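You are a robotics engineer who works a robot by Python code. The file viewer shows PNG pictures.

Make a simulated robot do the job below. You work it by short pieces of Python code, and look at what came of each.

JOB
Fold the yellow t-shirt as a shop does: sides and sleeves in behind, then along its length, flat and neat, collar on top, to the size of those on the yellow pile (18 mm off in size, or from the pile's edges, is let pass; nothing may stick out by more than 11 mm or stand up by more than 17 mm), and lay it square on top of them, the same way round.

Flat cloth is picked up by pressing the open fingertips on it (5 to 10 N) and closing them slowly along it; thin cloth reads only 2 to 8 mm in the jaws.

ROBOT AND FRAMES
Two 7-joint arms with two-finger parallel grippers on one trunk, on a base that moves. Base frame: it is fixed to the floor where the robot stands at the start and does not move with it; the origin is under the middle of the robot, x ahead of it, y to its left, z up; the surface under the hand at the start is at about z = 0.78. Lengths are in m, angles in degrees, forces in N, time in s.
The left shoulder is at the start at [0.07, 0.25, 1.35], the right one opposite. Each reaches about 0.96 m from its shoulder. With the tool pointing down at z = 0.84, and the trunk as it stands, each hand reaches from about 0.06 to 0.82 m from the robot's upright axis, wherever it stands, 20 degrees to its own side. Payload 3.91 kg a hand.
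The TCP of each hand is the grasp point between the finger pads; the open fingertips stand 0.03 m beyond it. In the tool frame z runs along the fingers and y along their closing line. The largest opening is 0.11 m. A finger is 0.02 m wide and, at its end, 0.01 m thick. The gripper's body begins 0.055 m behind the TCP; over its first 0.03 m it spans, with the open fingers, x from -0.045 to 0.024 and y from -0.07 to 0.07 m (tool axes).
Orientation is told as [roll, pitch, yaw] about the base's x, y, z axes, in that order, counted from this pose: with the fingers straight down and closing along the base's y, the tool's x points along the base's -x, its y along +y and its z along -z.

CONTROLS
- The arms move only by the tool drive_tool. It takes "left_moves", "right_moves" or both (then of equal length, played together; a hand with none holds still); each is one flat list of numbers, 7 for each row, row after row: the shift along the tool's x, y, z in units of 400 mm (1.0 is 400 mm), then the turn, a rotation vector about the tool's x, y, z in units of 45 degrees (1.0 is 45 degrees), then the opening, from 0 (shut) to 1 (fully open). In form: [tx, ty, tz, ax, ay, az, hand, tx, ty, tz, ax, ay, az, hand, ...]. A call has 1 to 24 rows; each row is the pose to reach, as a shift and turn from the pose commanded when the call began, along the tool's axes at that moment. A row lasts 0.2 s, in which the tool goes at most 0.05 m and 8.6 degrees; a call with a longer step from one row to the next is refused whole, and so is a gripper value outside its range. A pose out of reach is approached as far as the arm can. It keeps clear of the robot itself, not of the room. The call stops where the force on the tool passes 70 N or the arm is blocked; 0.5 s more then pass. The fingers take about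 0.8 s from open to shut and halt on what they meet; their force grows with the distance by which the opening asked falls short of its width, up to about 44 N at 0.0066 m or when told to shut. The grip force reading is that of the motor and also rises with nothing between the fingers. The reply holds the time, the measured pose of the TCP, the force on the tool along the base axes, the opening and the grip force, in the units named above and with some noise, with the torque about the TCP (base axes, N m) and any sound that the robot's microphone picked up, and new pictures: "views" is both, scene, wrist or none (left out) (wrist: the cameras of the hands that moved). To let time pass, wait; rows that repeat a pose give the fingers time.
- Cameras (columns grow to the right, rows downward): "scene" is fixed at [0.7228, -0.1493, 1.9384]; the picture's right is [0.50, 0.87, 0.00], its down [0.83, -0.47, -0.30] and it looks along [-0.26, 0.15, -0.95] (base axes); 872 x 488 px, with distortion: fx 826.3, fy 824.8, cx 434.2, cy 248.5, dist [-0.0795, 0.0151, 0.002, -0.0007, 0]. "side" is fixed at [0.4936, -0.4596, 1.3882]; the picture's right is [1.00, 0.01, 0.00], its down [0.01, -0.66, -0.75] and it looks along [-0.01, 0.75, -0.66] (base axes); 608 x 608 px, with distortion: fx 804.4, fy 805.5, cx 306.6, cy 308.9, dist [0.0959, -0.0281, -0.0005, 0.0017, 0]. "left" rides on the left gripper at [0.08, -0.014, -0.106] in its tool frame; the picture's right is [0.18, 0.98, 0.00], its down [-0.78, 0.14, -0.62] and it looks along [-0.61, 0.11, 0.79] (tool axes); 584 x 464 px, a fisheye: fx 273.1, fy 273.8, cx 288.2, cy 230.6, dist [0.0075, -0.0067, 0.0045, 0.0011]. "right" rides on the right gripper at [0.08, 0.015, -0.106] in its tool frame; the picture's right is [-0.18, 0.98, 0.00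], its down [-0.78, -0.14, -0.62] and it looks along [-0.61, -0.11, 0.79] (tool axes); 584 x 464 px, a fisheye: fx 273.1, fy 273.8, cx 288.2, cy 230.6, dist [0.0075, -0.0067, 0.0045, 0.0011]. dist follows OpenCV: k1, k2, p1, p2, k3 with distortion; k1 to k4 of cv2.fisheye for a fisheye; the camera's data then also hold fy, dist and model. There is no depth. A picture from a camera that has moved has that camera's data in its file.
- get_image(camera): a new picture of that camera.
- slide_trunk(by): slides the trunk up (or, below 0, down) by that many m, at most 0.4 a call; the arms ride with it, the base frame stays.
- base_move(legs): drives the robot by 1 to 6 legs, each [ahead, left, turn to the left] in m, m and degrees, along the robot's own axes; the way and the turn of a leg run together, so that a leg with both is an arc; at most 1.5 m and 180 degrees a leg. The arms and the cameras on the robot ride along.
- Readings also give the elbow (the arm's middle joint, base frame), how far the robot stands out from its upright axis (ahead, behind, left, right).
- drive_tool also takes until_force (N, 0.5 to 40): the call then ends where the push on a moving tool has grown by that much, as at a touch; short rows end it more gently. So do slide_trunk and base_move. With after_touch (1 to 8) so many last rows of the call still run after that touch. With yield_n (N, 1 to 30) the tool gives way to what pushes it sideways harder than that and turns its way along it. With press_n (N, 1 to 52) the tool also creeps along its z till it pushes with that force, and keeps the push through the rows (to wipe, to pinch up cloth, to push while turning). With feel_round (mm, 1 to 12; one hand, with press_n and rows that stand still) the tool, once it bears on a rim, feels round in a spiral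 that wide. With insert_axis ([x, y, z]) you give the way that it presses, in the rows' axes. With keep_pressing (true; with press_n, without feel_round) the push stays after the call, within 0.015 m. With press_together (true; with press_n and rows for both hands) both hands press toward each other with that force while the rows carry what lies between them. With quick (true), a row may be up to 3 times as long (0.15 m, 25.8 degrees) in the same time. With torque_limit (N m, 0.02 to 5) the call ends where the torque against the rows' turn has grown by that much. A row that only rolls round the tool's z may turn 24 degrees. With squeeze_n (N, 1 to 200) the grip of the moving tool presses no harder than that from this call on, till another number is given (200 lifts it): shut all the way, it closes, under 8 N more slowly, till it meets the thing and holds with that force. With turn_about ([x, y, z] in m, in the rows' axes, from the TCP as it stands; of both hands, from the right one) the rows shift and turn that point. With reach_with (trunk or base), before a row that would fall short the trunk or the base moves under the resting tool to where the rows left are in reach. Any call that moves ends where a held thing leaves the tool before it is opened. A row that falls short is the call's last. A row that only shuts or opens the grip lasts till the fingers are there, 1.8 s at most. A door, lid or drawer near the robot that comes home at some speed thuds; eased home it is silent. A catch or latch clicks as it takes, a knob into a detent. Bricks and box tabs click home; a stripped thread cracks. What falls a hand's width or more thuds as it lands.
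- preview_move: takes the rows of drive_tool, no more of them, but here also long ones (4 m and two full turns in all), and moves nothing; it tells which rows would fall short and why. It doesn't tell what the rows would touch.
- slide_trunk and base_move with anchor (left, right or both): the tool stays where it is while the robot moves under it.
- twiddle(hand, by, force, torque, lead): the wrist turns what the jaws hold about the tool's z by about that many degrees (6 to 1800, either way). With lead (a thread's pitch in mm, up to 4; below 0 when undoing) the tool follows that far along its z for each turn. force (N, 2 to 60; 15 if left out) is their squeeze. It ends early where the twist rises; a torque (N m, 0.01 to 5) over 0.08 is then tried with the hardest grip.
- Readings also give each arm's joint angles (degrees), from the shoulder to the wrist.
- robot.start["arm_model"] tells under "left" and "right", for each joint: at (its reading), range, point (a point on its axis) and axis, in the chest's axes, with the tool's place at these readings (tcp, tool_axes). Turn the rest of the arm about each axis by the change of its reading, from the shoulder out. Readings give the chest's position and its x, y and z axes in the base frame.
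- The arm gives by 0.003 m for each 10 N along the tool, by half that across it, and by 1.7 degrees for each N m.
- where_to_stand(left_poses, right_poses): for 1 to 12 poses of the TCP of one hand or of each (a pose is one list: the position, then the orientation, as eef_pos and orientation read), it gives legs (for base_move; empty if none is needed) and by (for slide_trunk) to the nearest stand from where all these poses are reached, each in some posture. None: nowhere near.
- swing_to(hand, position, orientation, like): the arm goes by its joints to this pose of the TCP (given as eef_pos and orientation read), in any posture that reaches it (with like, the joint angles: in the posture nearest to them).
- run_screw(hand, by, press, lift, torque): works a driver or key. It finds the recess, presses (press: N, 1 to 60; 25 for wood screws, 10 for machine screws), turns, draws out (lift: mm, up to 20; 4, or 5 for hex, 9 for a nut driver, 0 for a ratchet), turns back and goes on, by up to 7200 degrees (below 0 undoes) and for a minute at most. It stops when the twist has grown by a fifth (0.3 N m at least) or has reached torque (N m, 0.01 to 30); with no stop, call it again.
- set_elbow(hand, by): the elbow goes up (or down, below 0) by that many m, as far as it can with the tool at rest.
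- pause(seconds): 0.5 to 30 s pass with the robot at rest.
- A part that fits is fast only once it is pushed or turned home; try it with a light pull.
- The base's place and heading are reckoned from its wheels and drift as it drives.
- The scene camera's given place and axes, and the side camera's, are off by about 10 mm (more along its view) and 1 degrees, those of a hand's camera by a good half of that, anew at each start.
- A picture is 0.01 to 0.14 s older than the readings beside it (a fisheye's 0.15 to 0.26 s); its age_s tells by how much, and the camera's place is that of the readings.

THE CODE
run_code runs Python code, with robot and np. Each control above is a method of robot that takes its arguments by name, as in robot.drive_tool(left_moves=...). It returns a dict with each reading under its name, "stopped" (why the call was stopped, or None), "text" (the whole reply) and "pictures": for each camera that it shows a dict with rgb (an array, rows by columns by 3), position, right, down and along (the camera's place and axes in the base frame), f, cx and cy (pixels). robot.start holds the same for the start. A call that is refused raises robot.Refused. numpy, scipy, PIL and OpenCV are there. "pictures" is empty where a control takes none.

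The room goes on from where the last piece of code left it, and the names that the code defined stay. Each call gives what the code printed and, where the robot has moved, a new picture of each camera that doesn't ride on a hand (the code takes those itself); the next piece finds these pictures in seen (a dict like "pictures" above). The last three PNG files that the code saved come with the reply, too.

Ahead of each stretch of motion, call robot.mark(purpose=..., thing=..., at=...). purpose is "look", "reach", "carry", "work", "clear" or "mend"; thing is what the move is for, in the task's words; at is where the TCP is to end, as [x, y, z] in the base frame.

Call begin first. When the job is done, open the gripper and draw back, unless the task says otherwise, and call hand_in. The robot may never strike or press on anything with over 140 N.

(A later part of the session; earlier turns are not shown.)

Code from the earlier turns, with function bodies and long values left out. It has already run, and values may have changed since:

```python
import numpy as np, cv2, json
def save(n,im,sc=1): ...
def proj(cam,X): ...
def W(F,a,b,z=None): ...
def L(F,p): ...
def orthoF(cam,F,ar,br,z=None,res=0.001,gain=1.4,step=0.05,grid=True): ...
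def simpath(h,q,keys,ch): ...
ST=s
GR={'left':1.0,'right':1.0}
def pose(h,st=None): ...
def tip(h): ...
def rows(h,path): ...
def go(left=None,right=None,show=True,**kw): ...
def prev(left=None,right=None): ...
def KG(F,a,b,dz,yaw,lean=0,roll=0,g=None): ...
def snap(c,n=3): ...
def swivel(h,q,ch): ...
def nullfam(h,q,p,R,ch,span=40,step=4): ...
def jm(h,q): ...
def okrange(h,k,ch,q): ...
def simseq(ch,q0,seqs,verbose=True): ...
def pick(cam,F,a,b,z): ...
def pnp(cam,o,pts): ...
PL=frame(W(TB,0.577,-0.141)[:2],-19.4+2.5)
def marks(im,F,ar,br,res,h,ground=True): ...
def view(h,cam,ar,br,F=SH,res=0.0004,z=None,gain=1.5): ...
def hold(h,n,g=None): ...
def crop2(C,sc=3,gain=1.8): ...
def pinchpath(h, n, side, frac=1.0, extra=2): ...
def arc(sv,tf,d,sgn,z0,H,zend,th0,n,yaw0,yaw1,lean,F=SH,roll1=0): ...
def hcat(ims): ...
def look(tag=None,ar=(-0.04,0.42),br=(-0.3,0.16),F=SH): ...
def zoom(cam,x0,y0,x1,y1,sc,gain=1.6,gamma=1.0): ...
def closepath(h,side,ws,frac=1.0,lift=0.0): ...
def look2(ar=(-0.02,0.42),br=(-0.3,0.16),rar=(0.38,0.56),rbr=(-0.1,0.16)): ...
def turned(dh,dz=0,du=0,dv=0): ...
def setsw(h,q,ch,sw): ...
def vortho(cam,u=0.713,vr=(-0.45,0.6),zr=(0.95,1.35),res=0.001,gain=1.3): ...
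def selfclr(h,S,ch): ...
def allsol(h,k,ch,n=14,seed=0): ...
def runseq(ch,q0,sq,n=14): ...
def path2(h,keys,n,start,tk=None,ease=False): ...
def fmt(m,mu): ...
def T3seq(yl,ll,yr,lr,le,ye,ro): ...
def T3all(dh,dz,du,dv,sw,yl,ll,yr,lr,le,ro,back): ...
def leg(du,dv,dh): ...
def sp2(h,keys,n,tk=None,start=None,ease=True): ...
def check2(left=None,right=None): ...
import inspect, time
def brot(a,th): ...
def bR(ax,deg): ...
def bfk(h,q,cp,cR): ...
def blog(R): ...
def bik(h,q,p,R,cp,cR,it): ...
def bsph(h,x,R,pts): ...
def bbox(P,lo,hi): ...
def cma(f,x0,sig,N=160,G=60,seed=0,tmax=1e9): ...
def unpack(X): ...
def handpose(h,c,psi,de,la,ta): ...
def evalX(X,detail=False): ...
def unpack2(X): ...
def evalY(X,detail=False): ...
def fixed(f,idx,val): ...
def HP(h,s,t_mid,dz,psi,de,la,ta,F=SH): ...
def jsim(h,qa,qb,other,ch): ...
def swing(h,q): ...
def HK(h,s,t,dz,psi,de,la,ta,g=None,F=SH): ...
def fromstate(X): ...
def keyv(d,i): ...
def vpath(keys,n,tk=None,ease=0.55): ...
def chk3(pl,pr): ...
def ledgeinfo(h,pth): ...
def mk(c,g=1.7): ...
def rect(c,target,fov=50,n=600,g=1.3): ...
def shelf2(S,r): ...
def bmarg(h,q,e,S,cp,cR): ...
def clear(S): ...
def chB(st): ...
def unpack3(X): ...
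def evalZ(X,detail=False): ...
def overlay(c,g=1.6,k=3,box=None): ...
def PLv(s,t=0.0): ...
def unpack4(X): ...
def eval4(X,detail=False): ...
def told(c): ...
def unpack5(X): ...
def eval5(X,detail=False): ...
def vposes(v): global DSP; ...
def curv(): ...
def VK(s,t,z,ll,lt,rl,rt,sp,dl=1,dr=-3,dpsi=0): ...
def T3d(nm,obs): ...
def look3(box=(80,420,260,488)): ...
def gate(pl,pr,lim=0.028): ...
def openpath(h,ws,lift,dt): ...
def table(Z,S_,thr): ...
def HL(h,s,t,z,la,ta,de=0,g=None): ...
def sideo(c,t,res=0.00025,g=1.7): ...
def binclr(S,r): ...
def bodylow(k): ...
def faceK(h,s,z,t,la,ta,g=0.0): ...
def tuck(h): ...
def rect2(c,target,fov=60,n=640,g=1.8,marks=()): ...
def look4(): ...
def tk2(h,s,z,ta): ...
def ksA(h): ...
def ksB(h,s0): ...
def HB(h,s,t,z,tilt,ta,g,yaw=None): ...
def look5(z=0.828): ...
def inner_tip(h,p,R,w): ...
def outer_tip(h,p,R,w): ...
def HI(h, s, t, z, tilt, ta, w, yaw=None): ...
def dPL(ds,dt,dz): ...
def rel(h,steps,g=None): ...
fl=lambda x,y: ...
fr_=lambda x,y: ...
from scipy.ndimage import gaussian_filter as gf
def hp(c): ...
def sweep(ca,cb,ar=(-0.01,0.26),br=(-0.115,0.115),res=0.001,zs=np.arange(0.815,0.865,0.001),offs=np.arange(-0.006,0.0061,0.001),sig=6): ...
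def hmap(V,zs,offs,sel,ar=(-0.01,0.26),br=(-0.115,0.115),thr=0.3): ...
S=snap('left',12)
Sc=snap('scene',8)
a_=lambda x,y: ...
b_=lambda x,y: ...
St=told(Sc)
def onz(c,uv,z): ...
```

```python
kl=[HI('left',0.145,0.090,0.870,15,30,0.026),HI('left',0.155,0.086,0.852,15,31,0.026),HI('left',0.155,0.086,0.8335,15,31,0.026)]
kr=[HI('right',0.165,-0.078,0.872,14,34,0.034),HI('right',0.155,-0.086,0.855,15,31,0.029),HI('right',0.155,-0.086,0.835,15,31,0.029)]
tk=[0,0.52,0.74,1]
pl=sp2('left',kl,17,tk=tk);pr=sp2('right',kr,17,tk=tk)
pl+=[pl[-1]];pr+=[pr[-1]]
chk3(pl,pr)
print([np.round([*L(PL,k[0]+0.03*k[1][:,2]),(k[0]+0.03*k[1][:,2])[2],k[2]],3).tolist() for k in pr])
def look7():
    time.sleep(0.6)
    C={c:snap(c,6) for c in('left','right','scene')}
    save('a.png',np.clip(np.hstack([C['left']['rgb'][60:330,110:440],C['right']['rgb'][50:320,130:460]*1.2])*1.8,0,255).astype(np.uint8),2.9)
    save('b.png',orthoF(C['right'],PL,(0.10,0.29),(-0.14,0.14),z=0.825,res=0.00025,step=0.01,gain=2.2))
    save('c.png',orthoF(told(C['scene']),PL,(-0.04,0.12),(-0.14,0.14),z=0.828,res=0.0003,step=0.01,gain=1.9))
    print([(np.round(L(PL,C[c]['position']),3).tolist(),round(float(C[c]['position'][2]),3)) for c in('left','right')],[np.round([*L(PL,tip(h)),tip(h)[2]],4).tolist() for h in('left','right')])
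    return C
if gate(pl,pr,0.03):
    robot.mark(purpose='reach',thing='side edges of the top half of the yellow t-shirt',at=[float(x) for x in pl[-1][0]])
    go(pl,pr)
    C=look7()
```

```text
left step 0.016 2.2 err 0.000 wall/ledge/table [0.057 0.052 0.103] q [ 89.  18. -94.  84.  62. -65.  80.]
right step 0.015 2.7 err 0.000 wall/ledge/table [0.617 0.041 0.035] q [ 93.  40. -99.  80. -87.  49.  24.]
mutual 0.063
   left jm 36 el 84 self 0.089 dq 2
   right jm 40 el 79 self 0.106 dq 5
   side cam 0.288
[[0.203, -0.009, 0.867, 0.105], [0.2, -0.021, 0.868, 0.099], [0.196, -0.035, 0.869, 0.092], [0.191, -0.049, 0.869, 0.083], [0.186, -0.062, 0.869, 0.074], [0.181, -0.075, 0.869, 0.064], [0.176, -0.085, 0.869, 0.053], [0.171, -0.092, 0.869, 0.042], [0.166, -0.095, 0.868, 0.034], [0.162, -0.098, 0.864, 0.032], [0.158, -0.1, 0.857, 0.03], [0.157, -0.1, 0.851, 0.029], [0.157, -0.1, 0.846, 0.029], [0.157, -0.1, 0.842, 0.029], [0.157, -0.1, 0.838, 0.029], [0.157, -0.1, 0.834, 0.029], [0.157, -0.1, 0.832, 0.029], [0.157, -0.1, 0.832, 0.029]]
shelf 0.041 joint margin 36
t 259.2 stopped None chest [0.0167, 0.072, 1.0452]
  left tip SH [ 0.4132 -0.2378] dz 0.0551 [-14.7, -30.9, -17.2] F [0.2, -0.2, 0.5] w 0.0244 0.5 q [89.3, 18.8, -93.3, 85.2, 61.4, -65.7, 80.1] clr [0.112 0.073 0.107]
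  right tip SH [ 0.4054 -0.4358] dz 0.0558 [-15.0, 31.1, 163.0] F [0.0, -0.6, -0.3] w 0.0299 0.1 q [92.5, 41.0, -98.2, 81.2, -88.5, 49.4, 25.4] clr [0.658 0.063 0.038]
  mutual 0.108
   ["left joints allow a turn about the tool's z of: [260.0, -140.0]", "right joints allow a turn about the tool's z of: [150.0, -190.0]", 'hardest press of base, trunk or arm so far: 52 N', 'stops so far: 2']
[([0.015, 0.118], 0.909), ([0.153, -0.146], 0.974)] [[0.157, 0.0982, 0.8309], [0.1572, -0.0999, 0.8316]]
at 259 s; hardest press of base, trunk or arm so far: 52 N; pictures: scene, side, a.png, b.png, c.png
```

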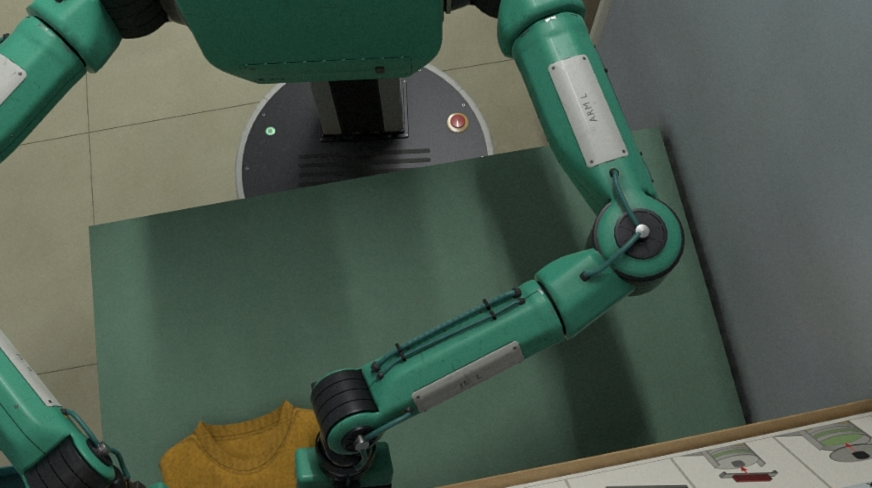

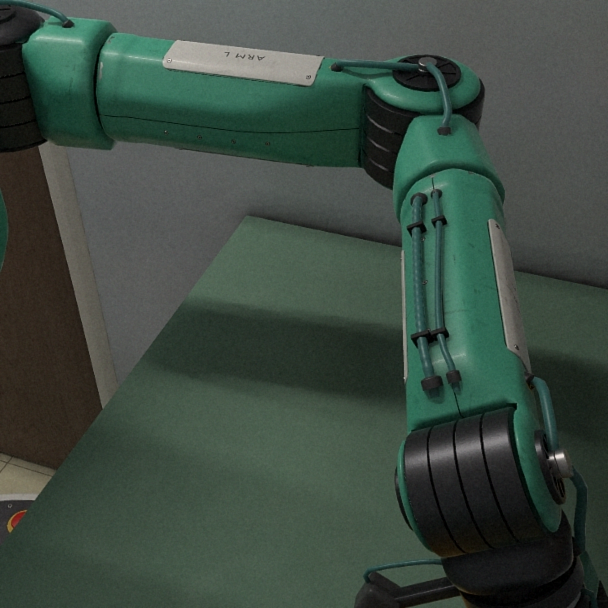

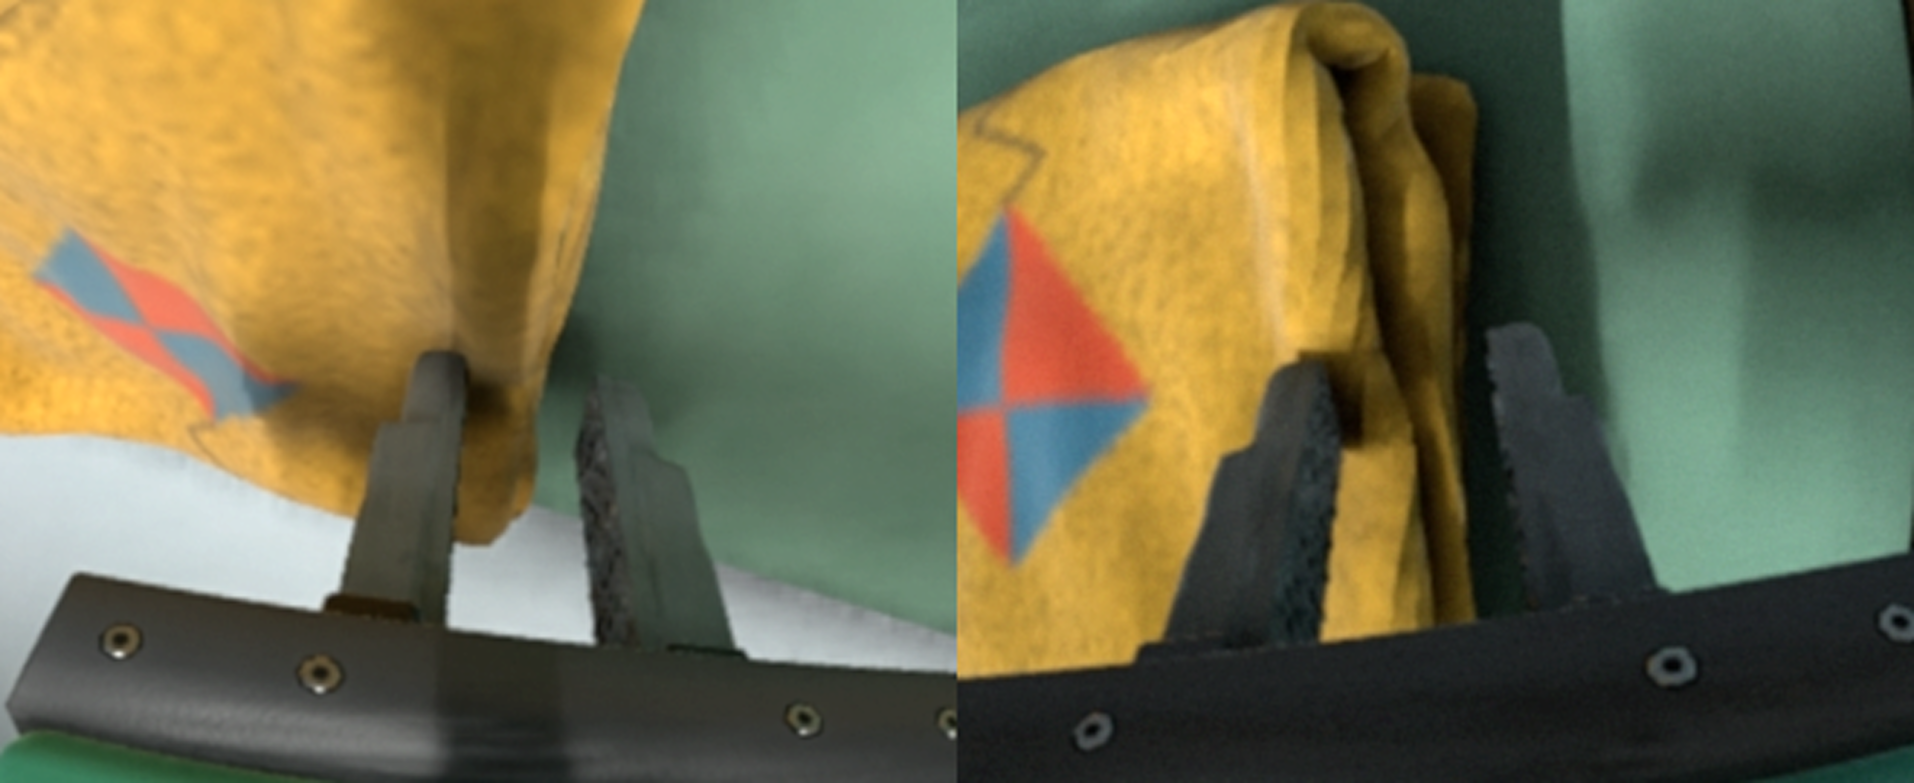

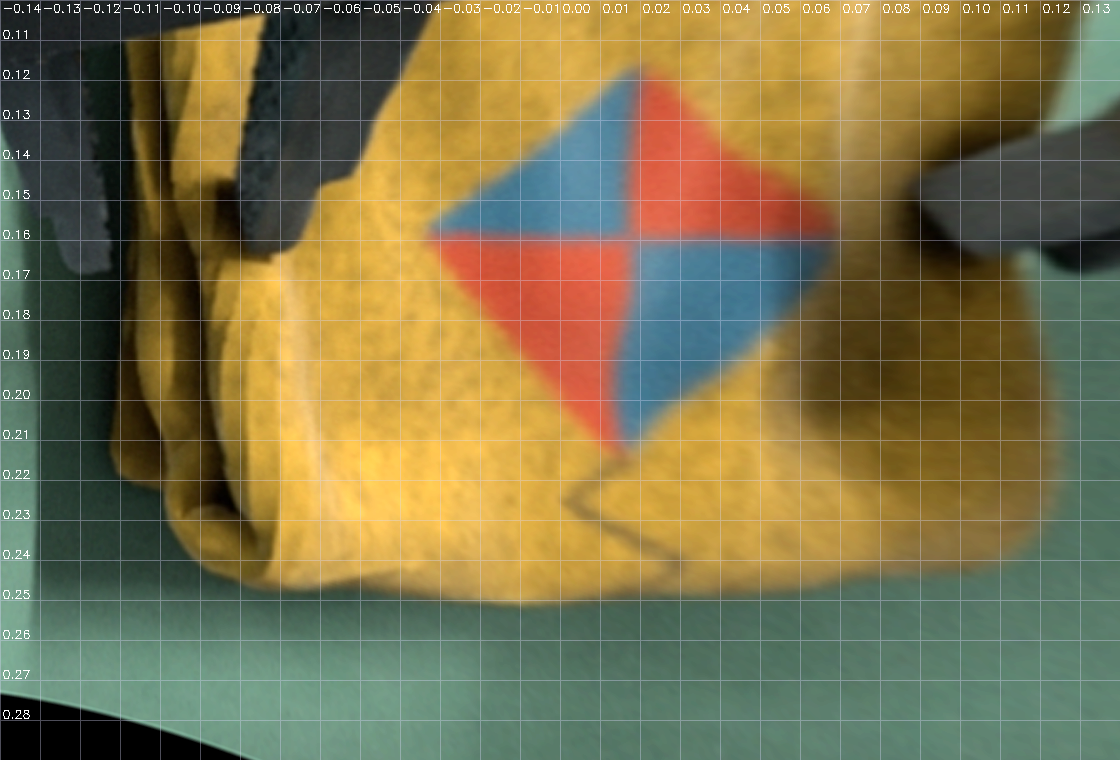

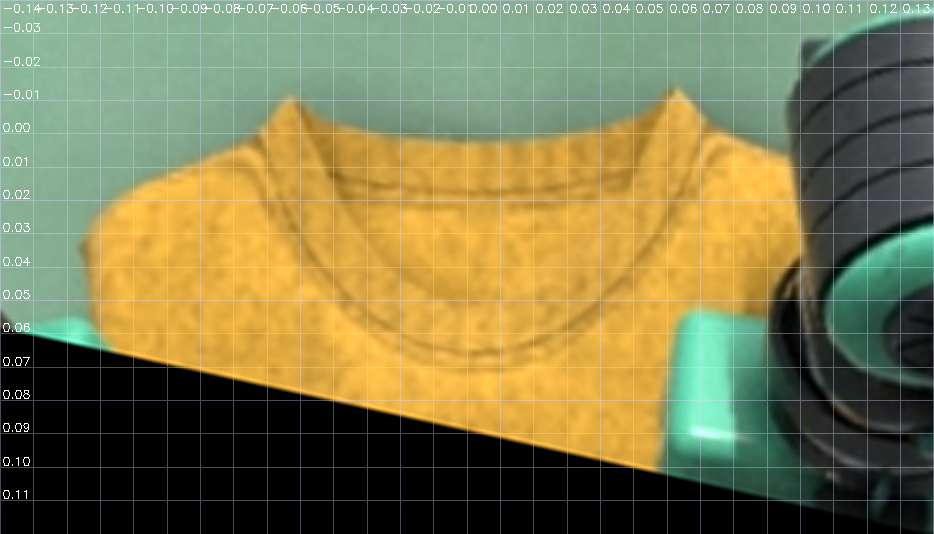

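```python
P={}
for h,sg in(('left',1),('right',-1)):
    p,R=pose(h);w0=ST[h+'_grip_width'];GR[h]=w0/0.11
    q=inner_tip(h,p,R,w0);s0,t0=L(PL,q)
    fr=np.array([0.1,0.27,0.45,0.63,0.81,1,1,1,1])
    P[h]=[HI(h,s0,t0,q[2]-0.001*min(1,(i+1)/2),15,31,w0*(1-f)) for i,f in enumerate(fr)]
robot.mark(purpose='reach',thing='side edges of the top half of the yellow t-shirt',at=[float(x) for x in P['left'][-1][0]])
go(P['left'],P['right'])
C=look7()
```

```text
t 266.4 stopped None chest [0.0166, 0.072, 1.0452]
  left tip SH [ 0.4108 -0.2476] dz 0.0557 [-15.2, -31.1, -16.6] F [0.4, 0.6, 0.2] w 0.0046 4.6 q [89.1, 17.5, -93.1, 84.5, 60.8, -66.0, 81.1] clr [0.121 0.075 0.106]
  right tip SH [ 0.4038 -0.4234] dz 0.0584 [-14.9, 31.0, 163.4] F [-0.1, -1.2, 0.4] w 0.0035 44.1 q [92.8, 40.4, -98.3, 82.2, -89.2, 49.7, 26.9] clr [0.658 0.063 0.048]
  mutual 0.086
   ['left_mean force: [0.4, 0.56, 0.2]', 'right_mean force: [-0.26, -1.11, 0.57]', "left joints allow a turn about the tool's z of: [260.0, -140.0]", "right joints allow a turn about the tool's z of: [140.0, -190.0]", 'hardest press of base, trunk or arm so far: 52 N', 'stops so far: 2']
[([0.013, 0.107], 0.909), ([0.152, -0.134], 0.977)] [[0.155, 0.0884, 0.8315], [0.1551, -0.0876, 0.8342]]
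at 267 s; hardest press of base, trunk or arm so far: 52 N; pictures: scene, side, a.png, b.png, c.png
```

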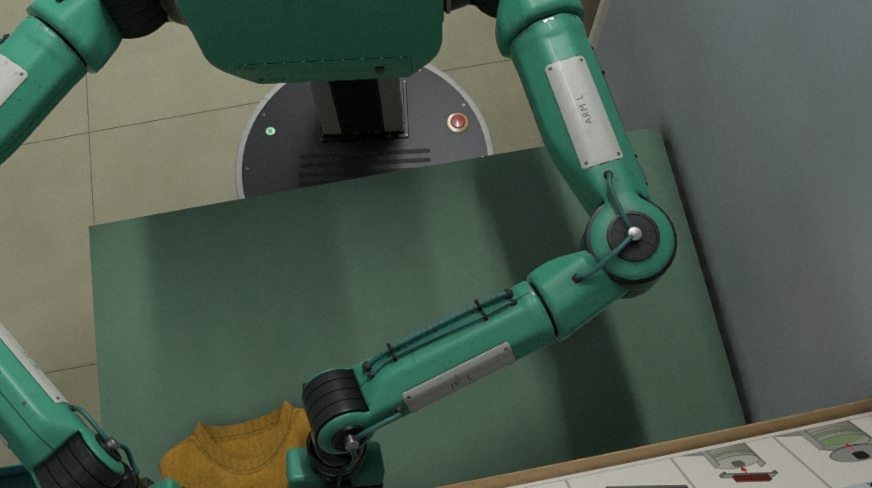

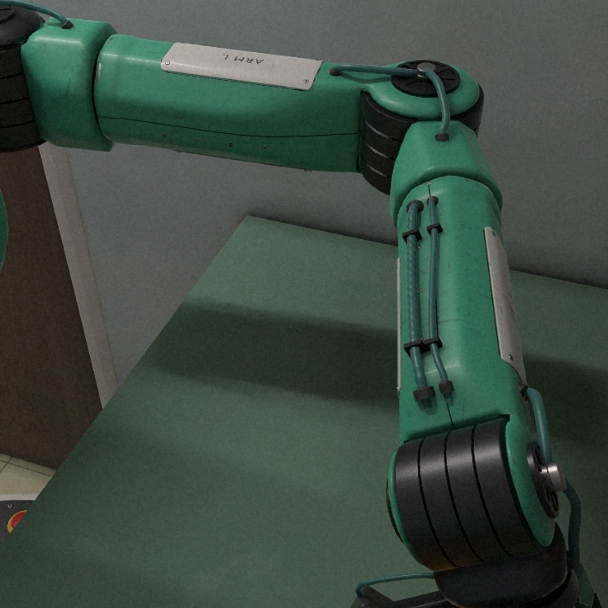

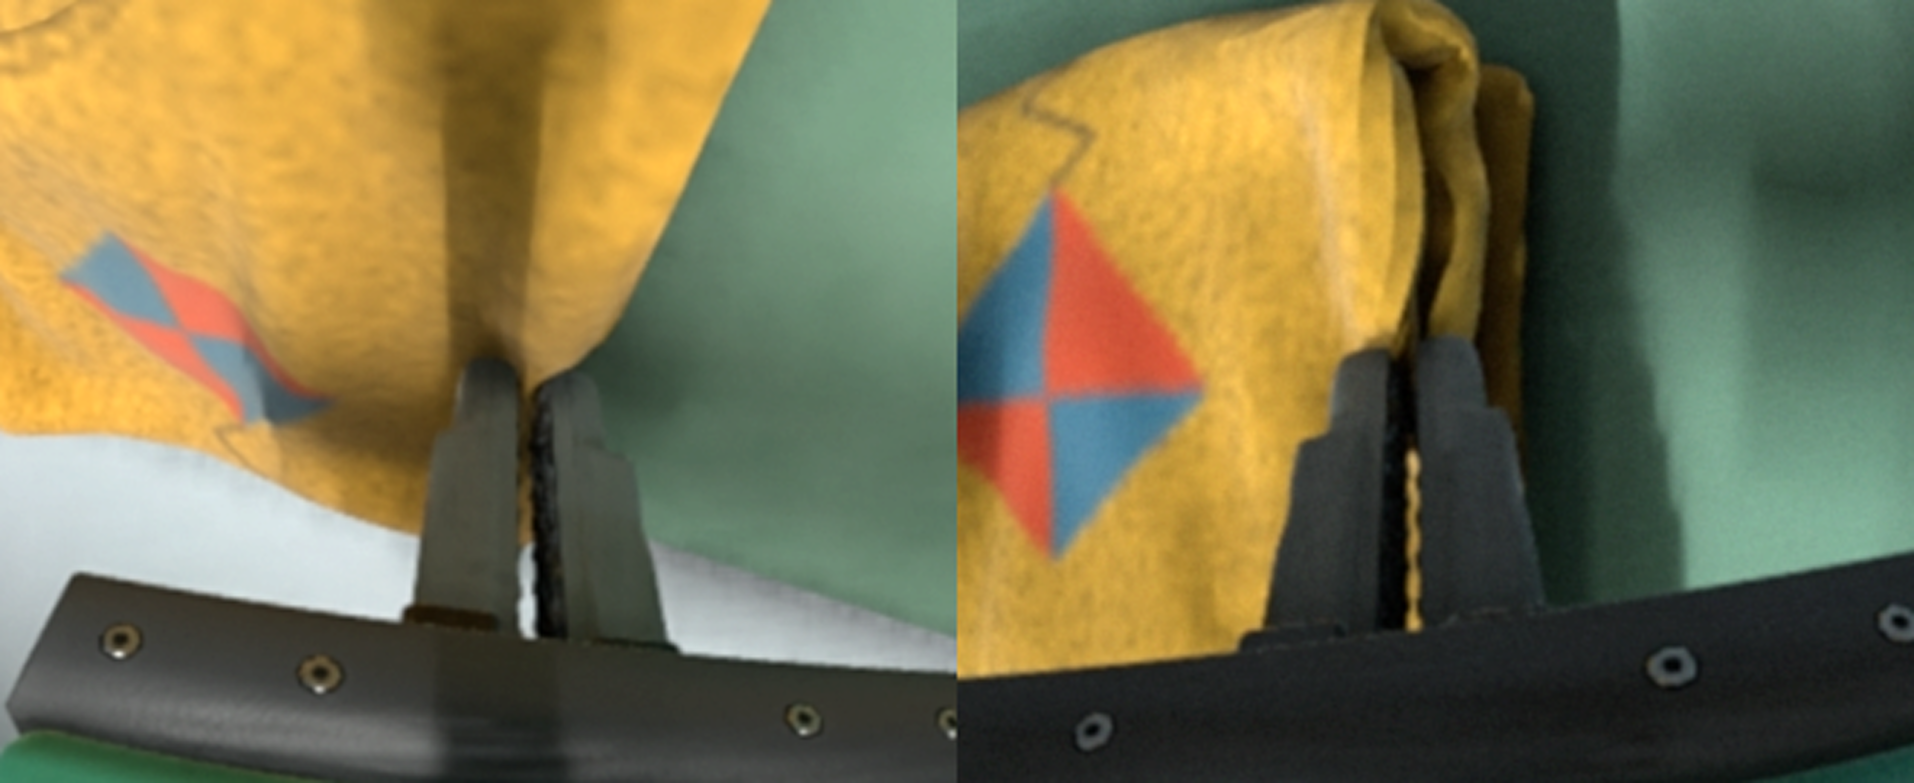

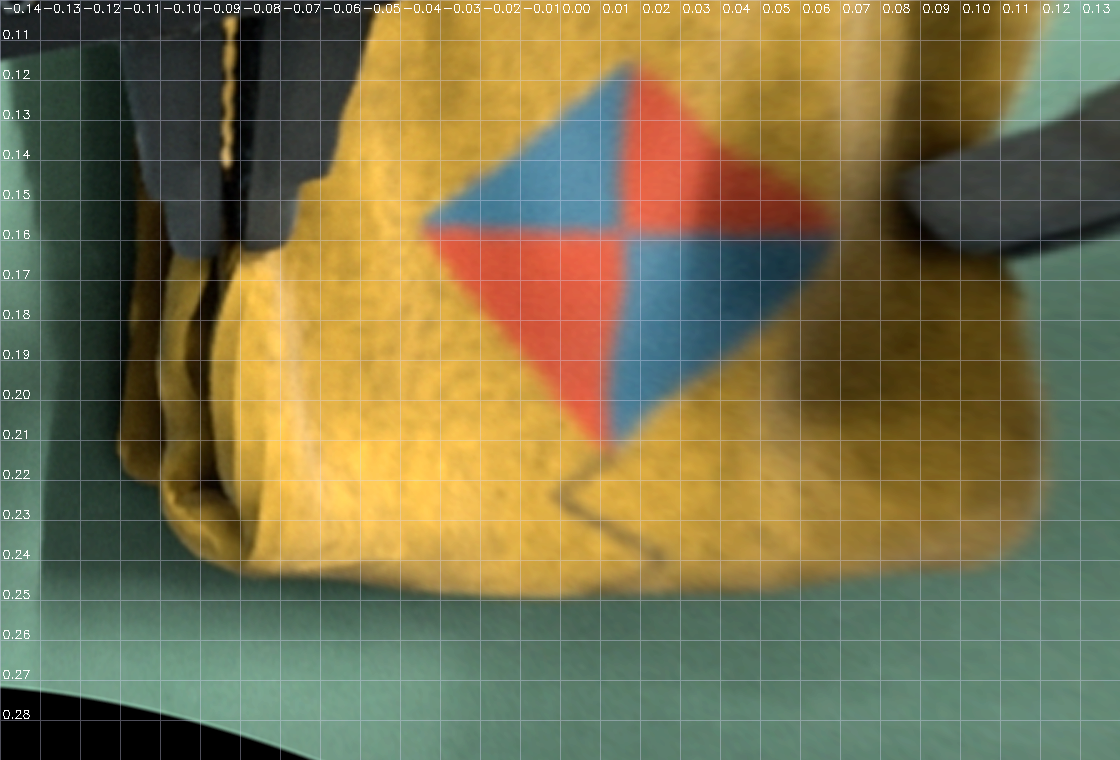

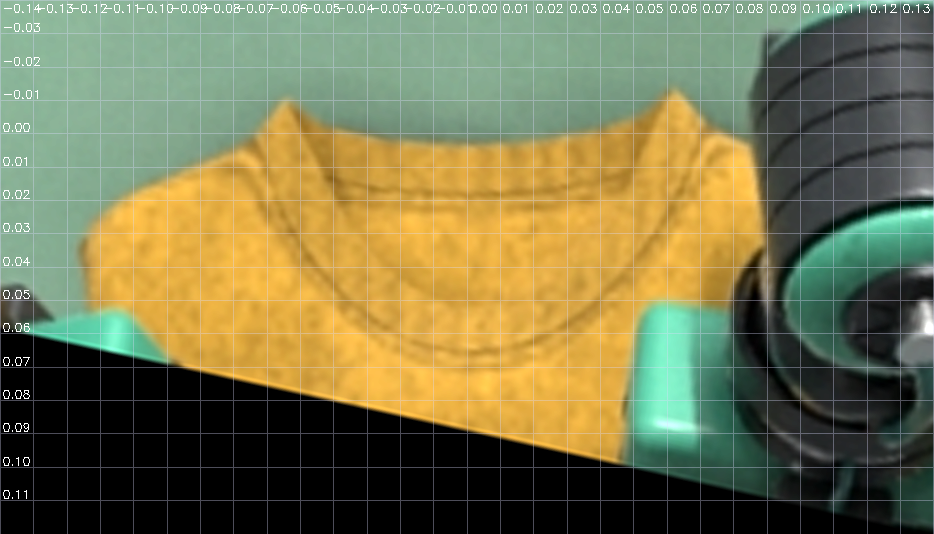

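```python
kl=[HB('left',0.156,0.089,0.839,15,31,0.0),HB('left',0.169,0.090,0.840,15,32,0.0)]
kr=[HB('right',0.156,-0.088,0.841,15,31,0.0),HB('right',0.169,-0.089,0.842,15,32,0.0)]
GR['left']=GR['right']=0
pl=sp2('left',kl,8,tk=[0,0.4,1]);pr=sp2('right',kr,8,tk=[0,0.4,1])
if gate(pl,pr):
    robot.mark(purpose='work',thing='roll the fold of the yellow t-shirt shorter',at=[float(x) for x in pl[-1][0]])
    go(pl,pr)
    C=look7()
```

```text
shelf 0.050 joint margin 40
t 268.8 stopped None chest [0.0168, 0.0721, 1.0466]
  left tip SH [ 0.4253 -0.2468] dz 0.0642 [-15.1, -31.9, -17.1] F [0.0, -0.1, -0.2] w 0.0033 43.9 q [90.0, 17.3, -93.5, 82.5, 61.7, -64.7, 79.0] clr [0.122 0.062 0.115]
  right tip SH [ 0.4172 -0.4251] dz 0.0661 [-15.3, 31.9, 163.1] F [-0.9, -0.3, -0.7] w 0.0035 43.6 q [92.6, 39.3, -97.5, 79.7, -88.5, 49.5, 25.4] clr [0.658 0.052 0.051]
  mutual 0.090
   ["left joints allow a turn about the tool's z of: [260.0, -140.0]", "right joints allow a turn about the tool's z of: [150.0, -190.0]", 'hardest press of base, trunk or arm so far: 52 N', 'stops so far: 2']
[([0.026, 0.11], 0.915), ([0.162, -0.136], 0.984)] [[0.1695, 0.0898, 0.84], [0.1685, -0.0887, 0.8419]]
at 270 s; hardest press of base, trunk or arm so far: 52 N; pictures: scene, side, a.png, b.png, c.png
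```

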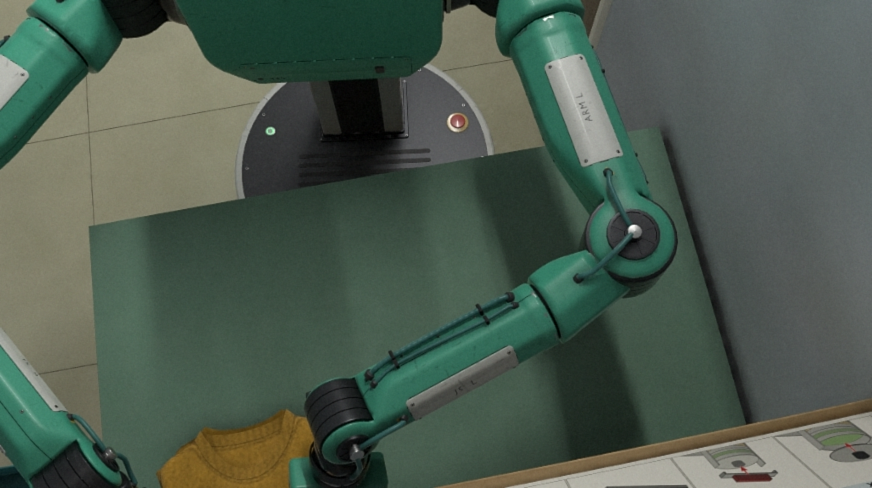

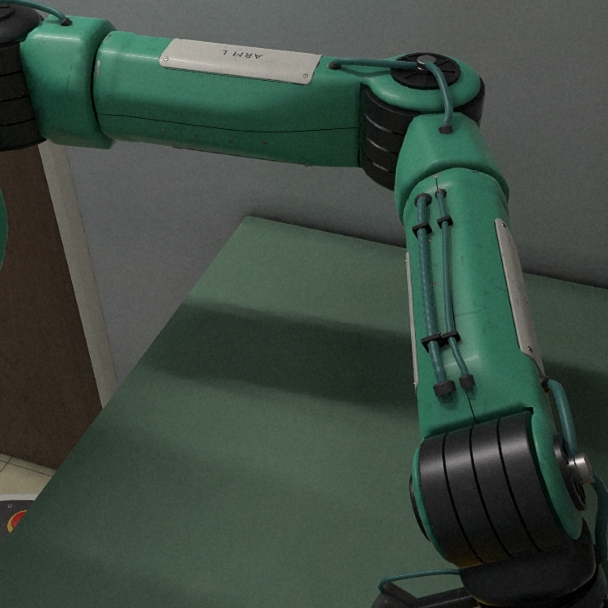

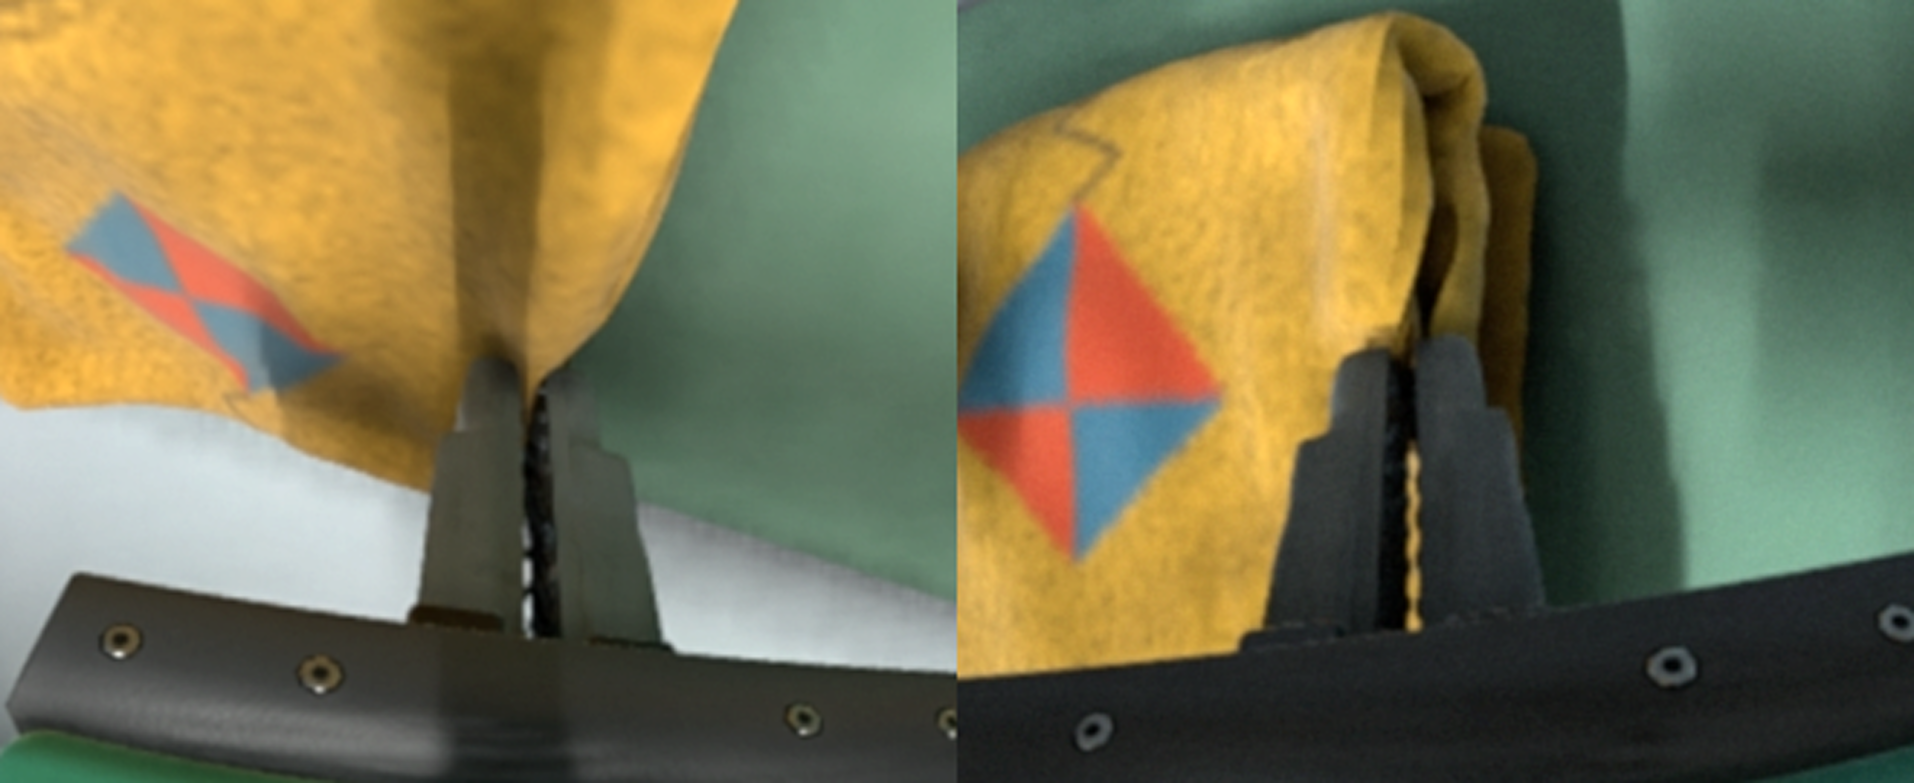

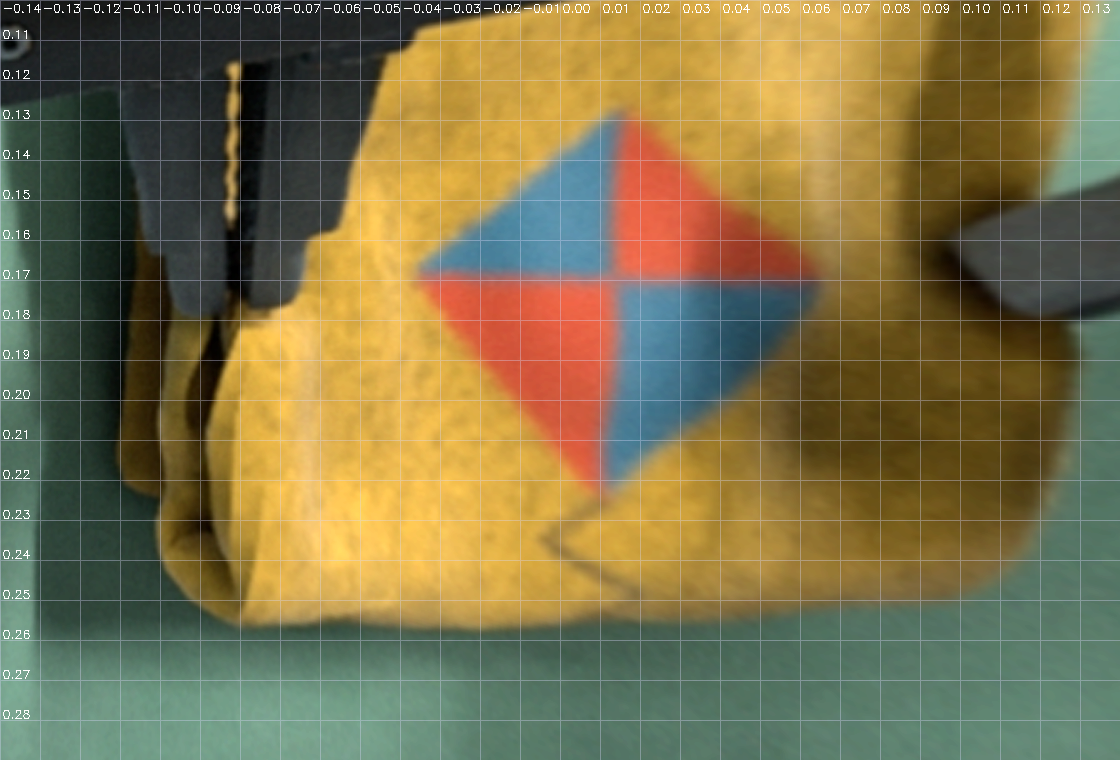

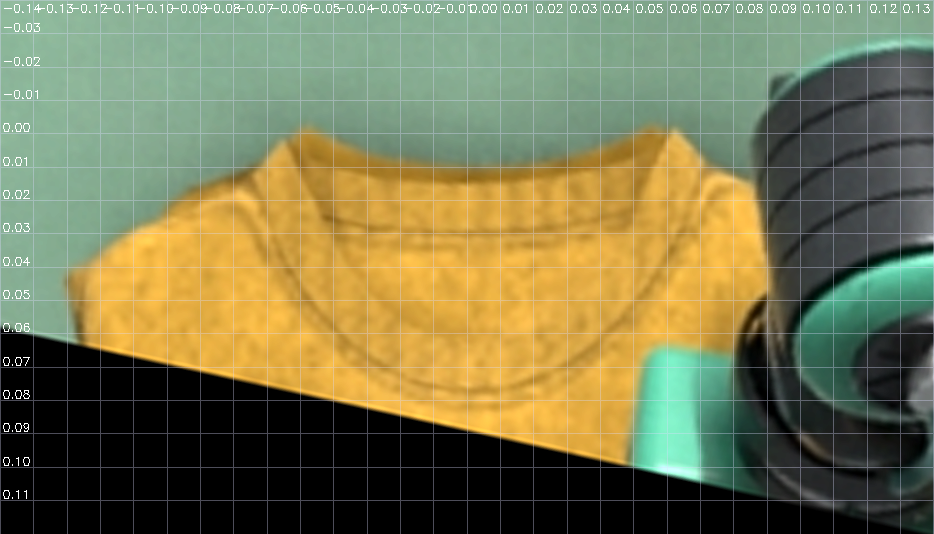

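```python
Sl=snap('left',12);Sr=snap('right',12)
def enh(im,k=2.6):
    im=im.astype(np.float32);g=im.mean(-1,keepdims=True);m=gf(g[...,0],12)[...,None]
    return np.clip(im*((110+(g-m)*k*110/ (m+10))/(g+1)),0,255).astype(np.uint8)
save('a.png',np.hstack([enh(Sl['rgb'][10:240,250:400]),enh(Sr['rgb'][20:250,220:370],1.3)]),5.5)
save('b.png',np.clip(np.hstack([Sl['rgb'],Sr['rgb']])*1.8,0,255).astype(np.uint8),1.6)
```

```text
at 270 s; hardest press of base, trunk or arm so far: 52 N; pictures: a.png, b.png
```

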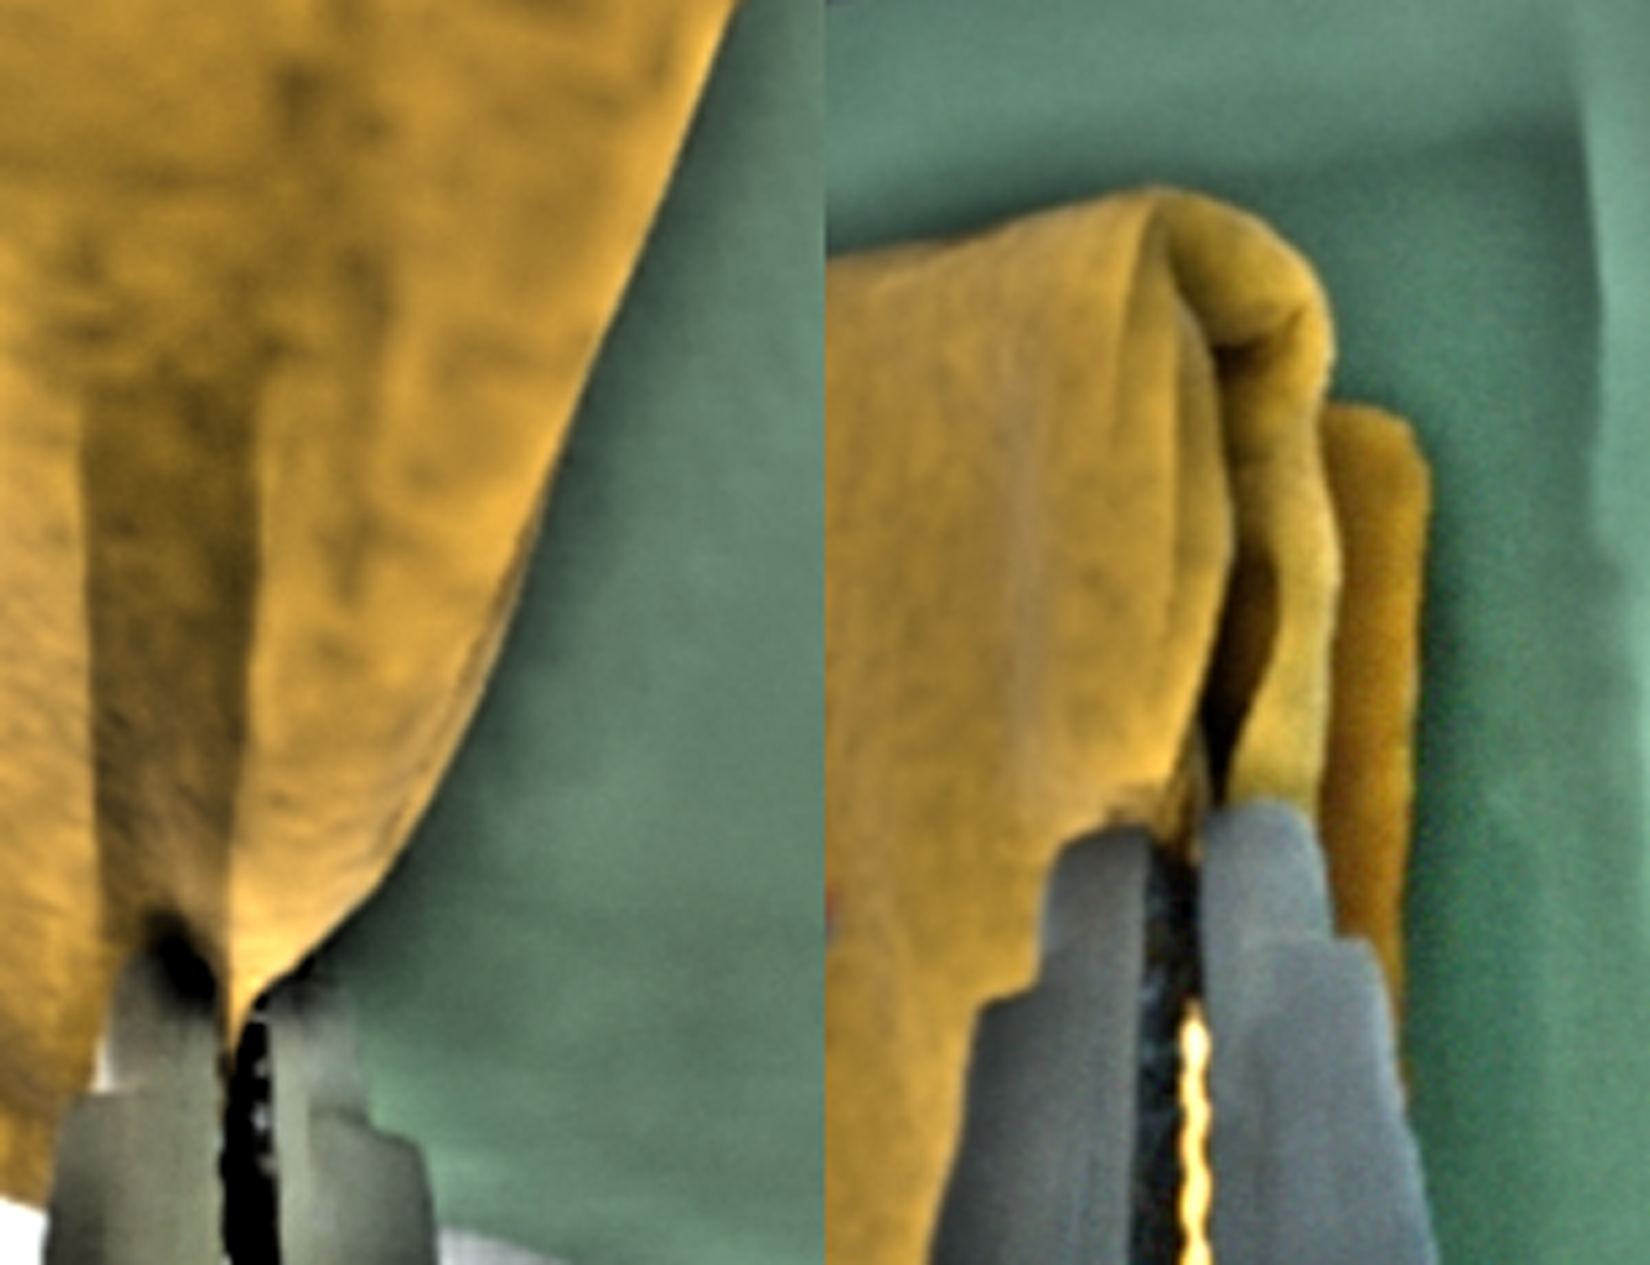

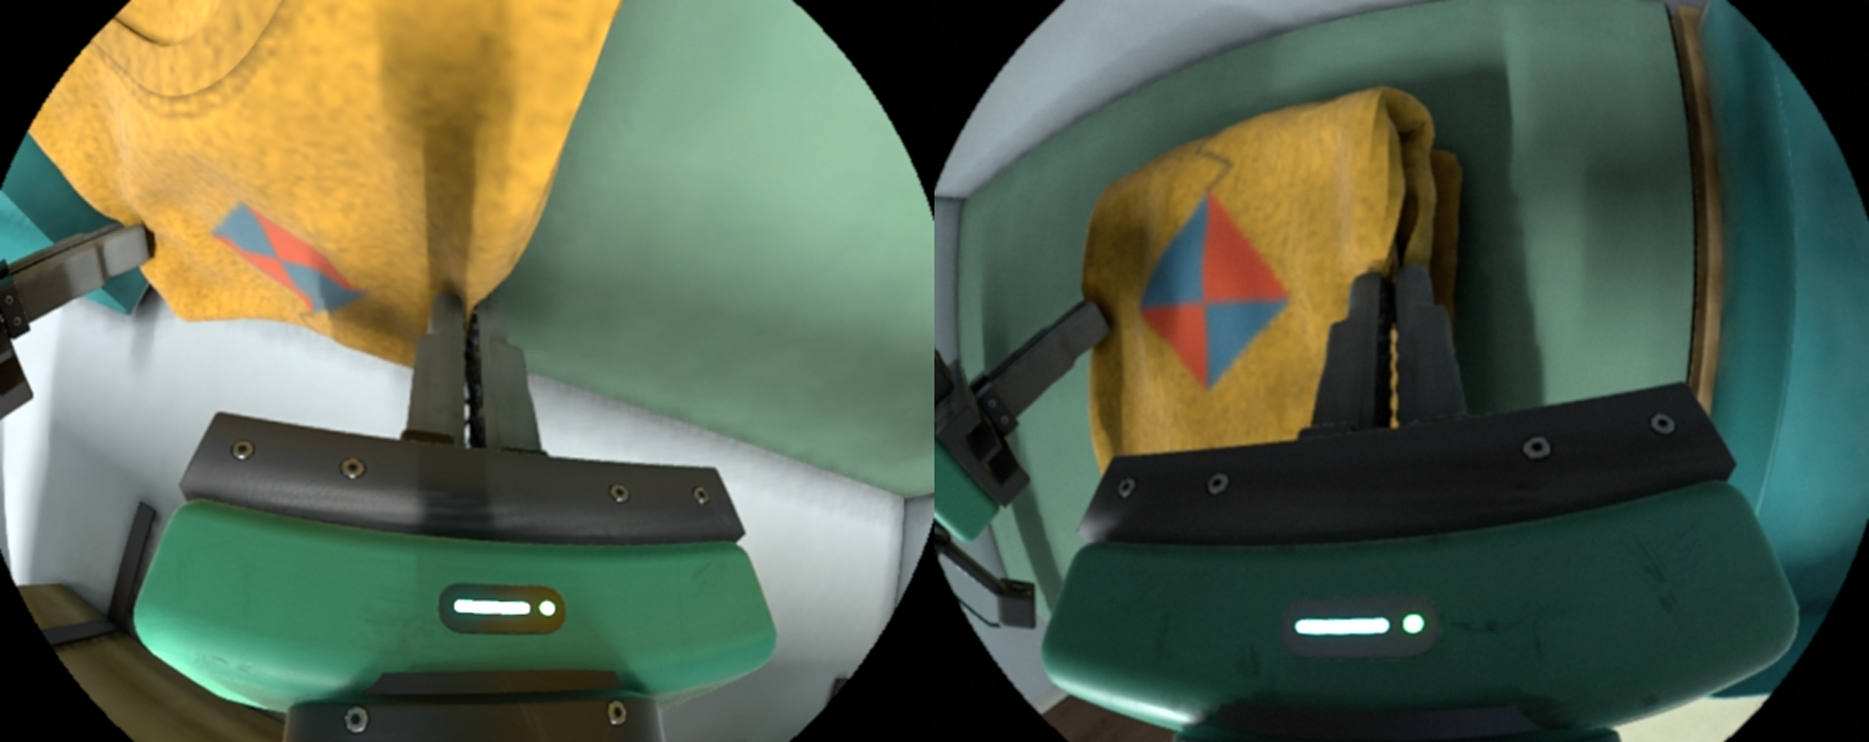

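```python
kl=[HB('left',0.169,0.089,0.854,15,33,0.0)]
kr=[HB('right',0.169,-0.088,0.855,15,33,0.0)]
pl=sp2('left',kl,4);pr=sp2('right',kr,4)
if gate(pl,pr):
    robot.mark(purpose='work',thing='roll the fold of the yellow t-shirt shorter',at=[float(x) for x in pl[-1][0]])
    go(pl,pr)
    C=look7()
```

```text
shelf 0.044 joint margin 40
t 271.0 stopped None chest [0.0169, 0.0719, 1.0466]
  left tip SH [ 0.4249 -0.2473] dz 0.0782 [-15.2, -32.9, -16.7] F [0.0, -0.1, -0.6] w 0.0033 44.3 q [90.9, 17.4, -93.0, 83.2, 61.2, -65.7, 79.7] clr [0.122 0.057 0.128]
  right tip SH [ 0.4181 -0.4246] dz 0.0791 [-15.0, 33.3, 163.0] F [-0.9, -0.5, -1.1] w 0.0035 44.2 q [93.6, 39.7, -97.3, 80.8, -89.8, 49.2, 26.7] clr [0.658 0.047 0.062]
  mutual 0.088
   ["left joints allow a turn about the tool's z of: [260.0, -140.0]", "right joints allow a turn about the tool's z of: [140.0, -190.0]", 'hardest press of base, trunk or arm so far: 52 N', 'stops so far: 2']
[([0.024, 0.108], 0.927), ([0.16, -0.135], 0.997)] [[0.1691, 0.0893, 0.854], [0.1694, -0.0882, 0.8549]]
at 272 s; hardest press of base, trunk or arm so far: 52 N; pictures: scene, side, a.png, b.png, c.png
```

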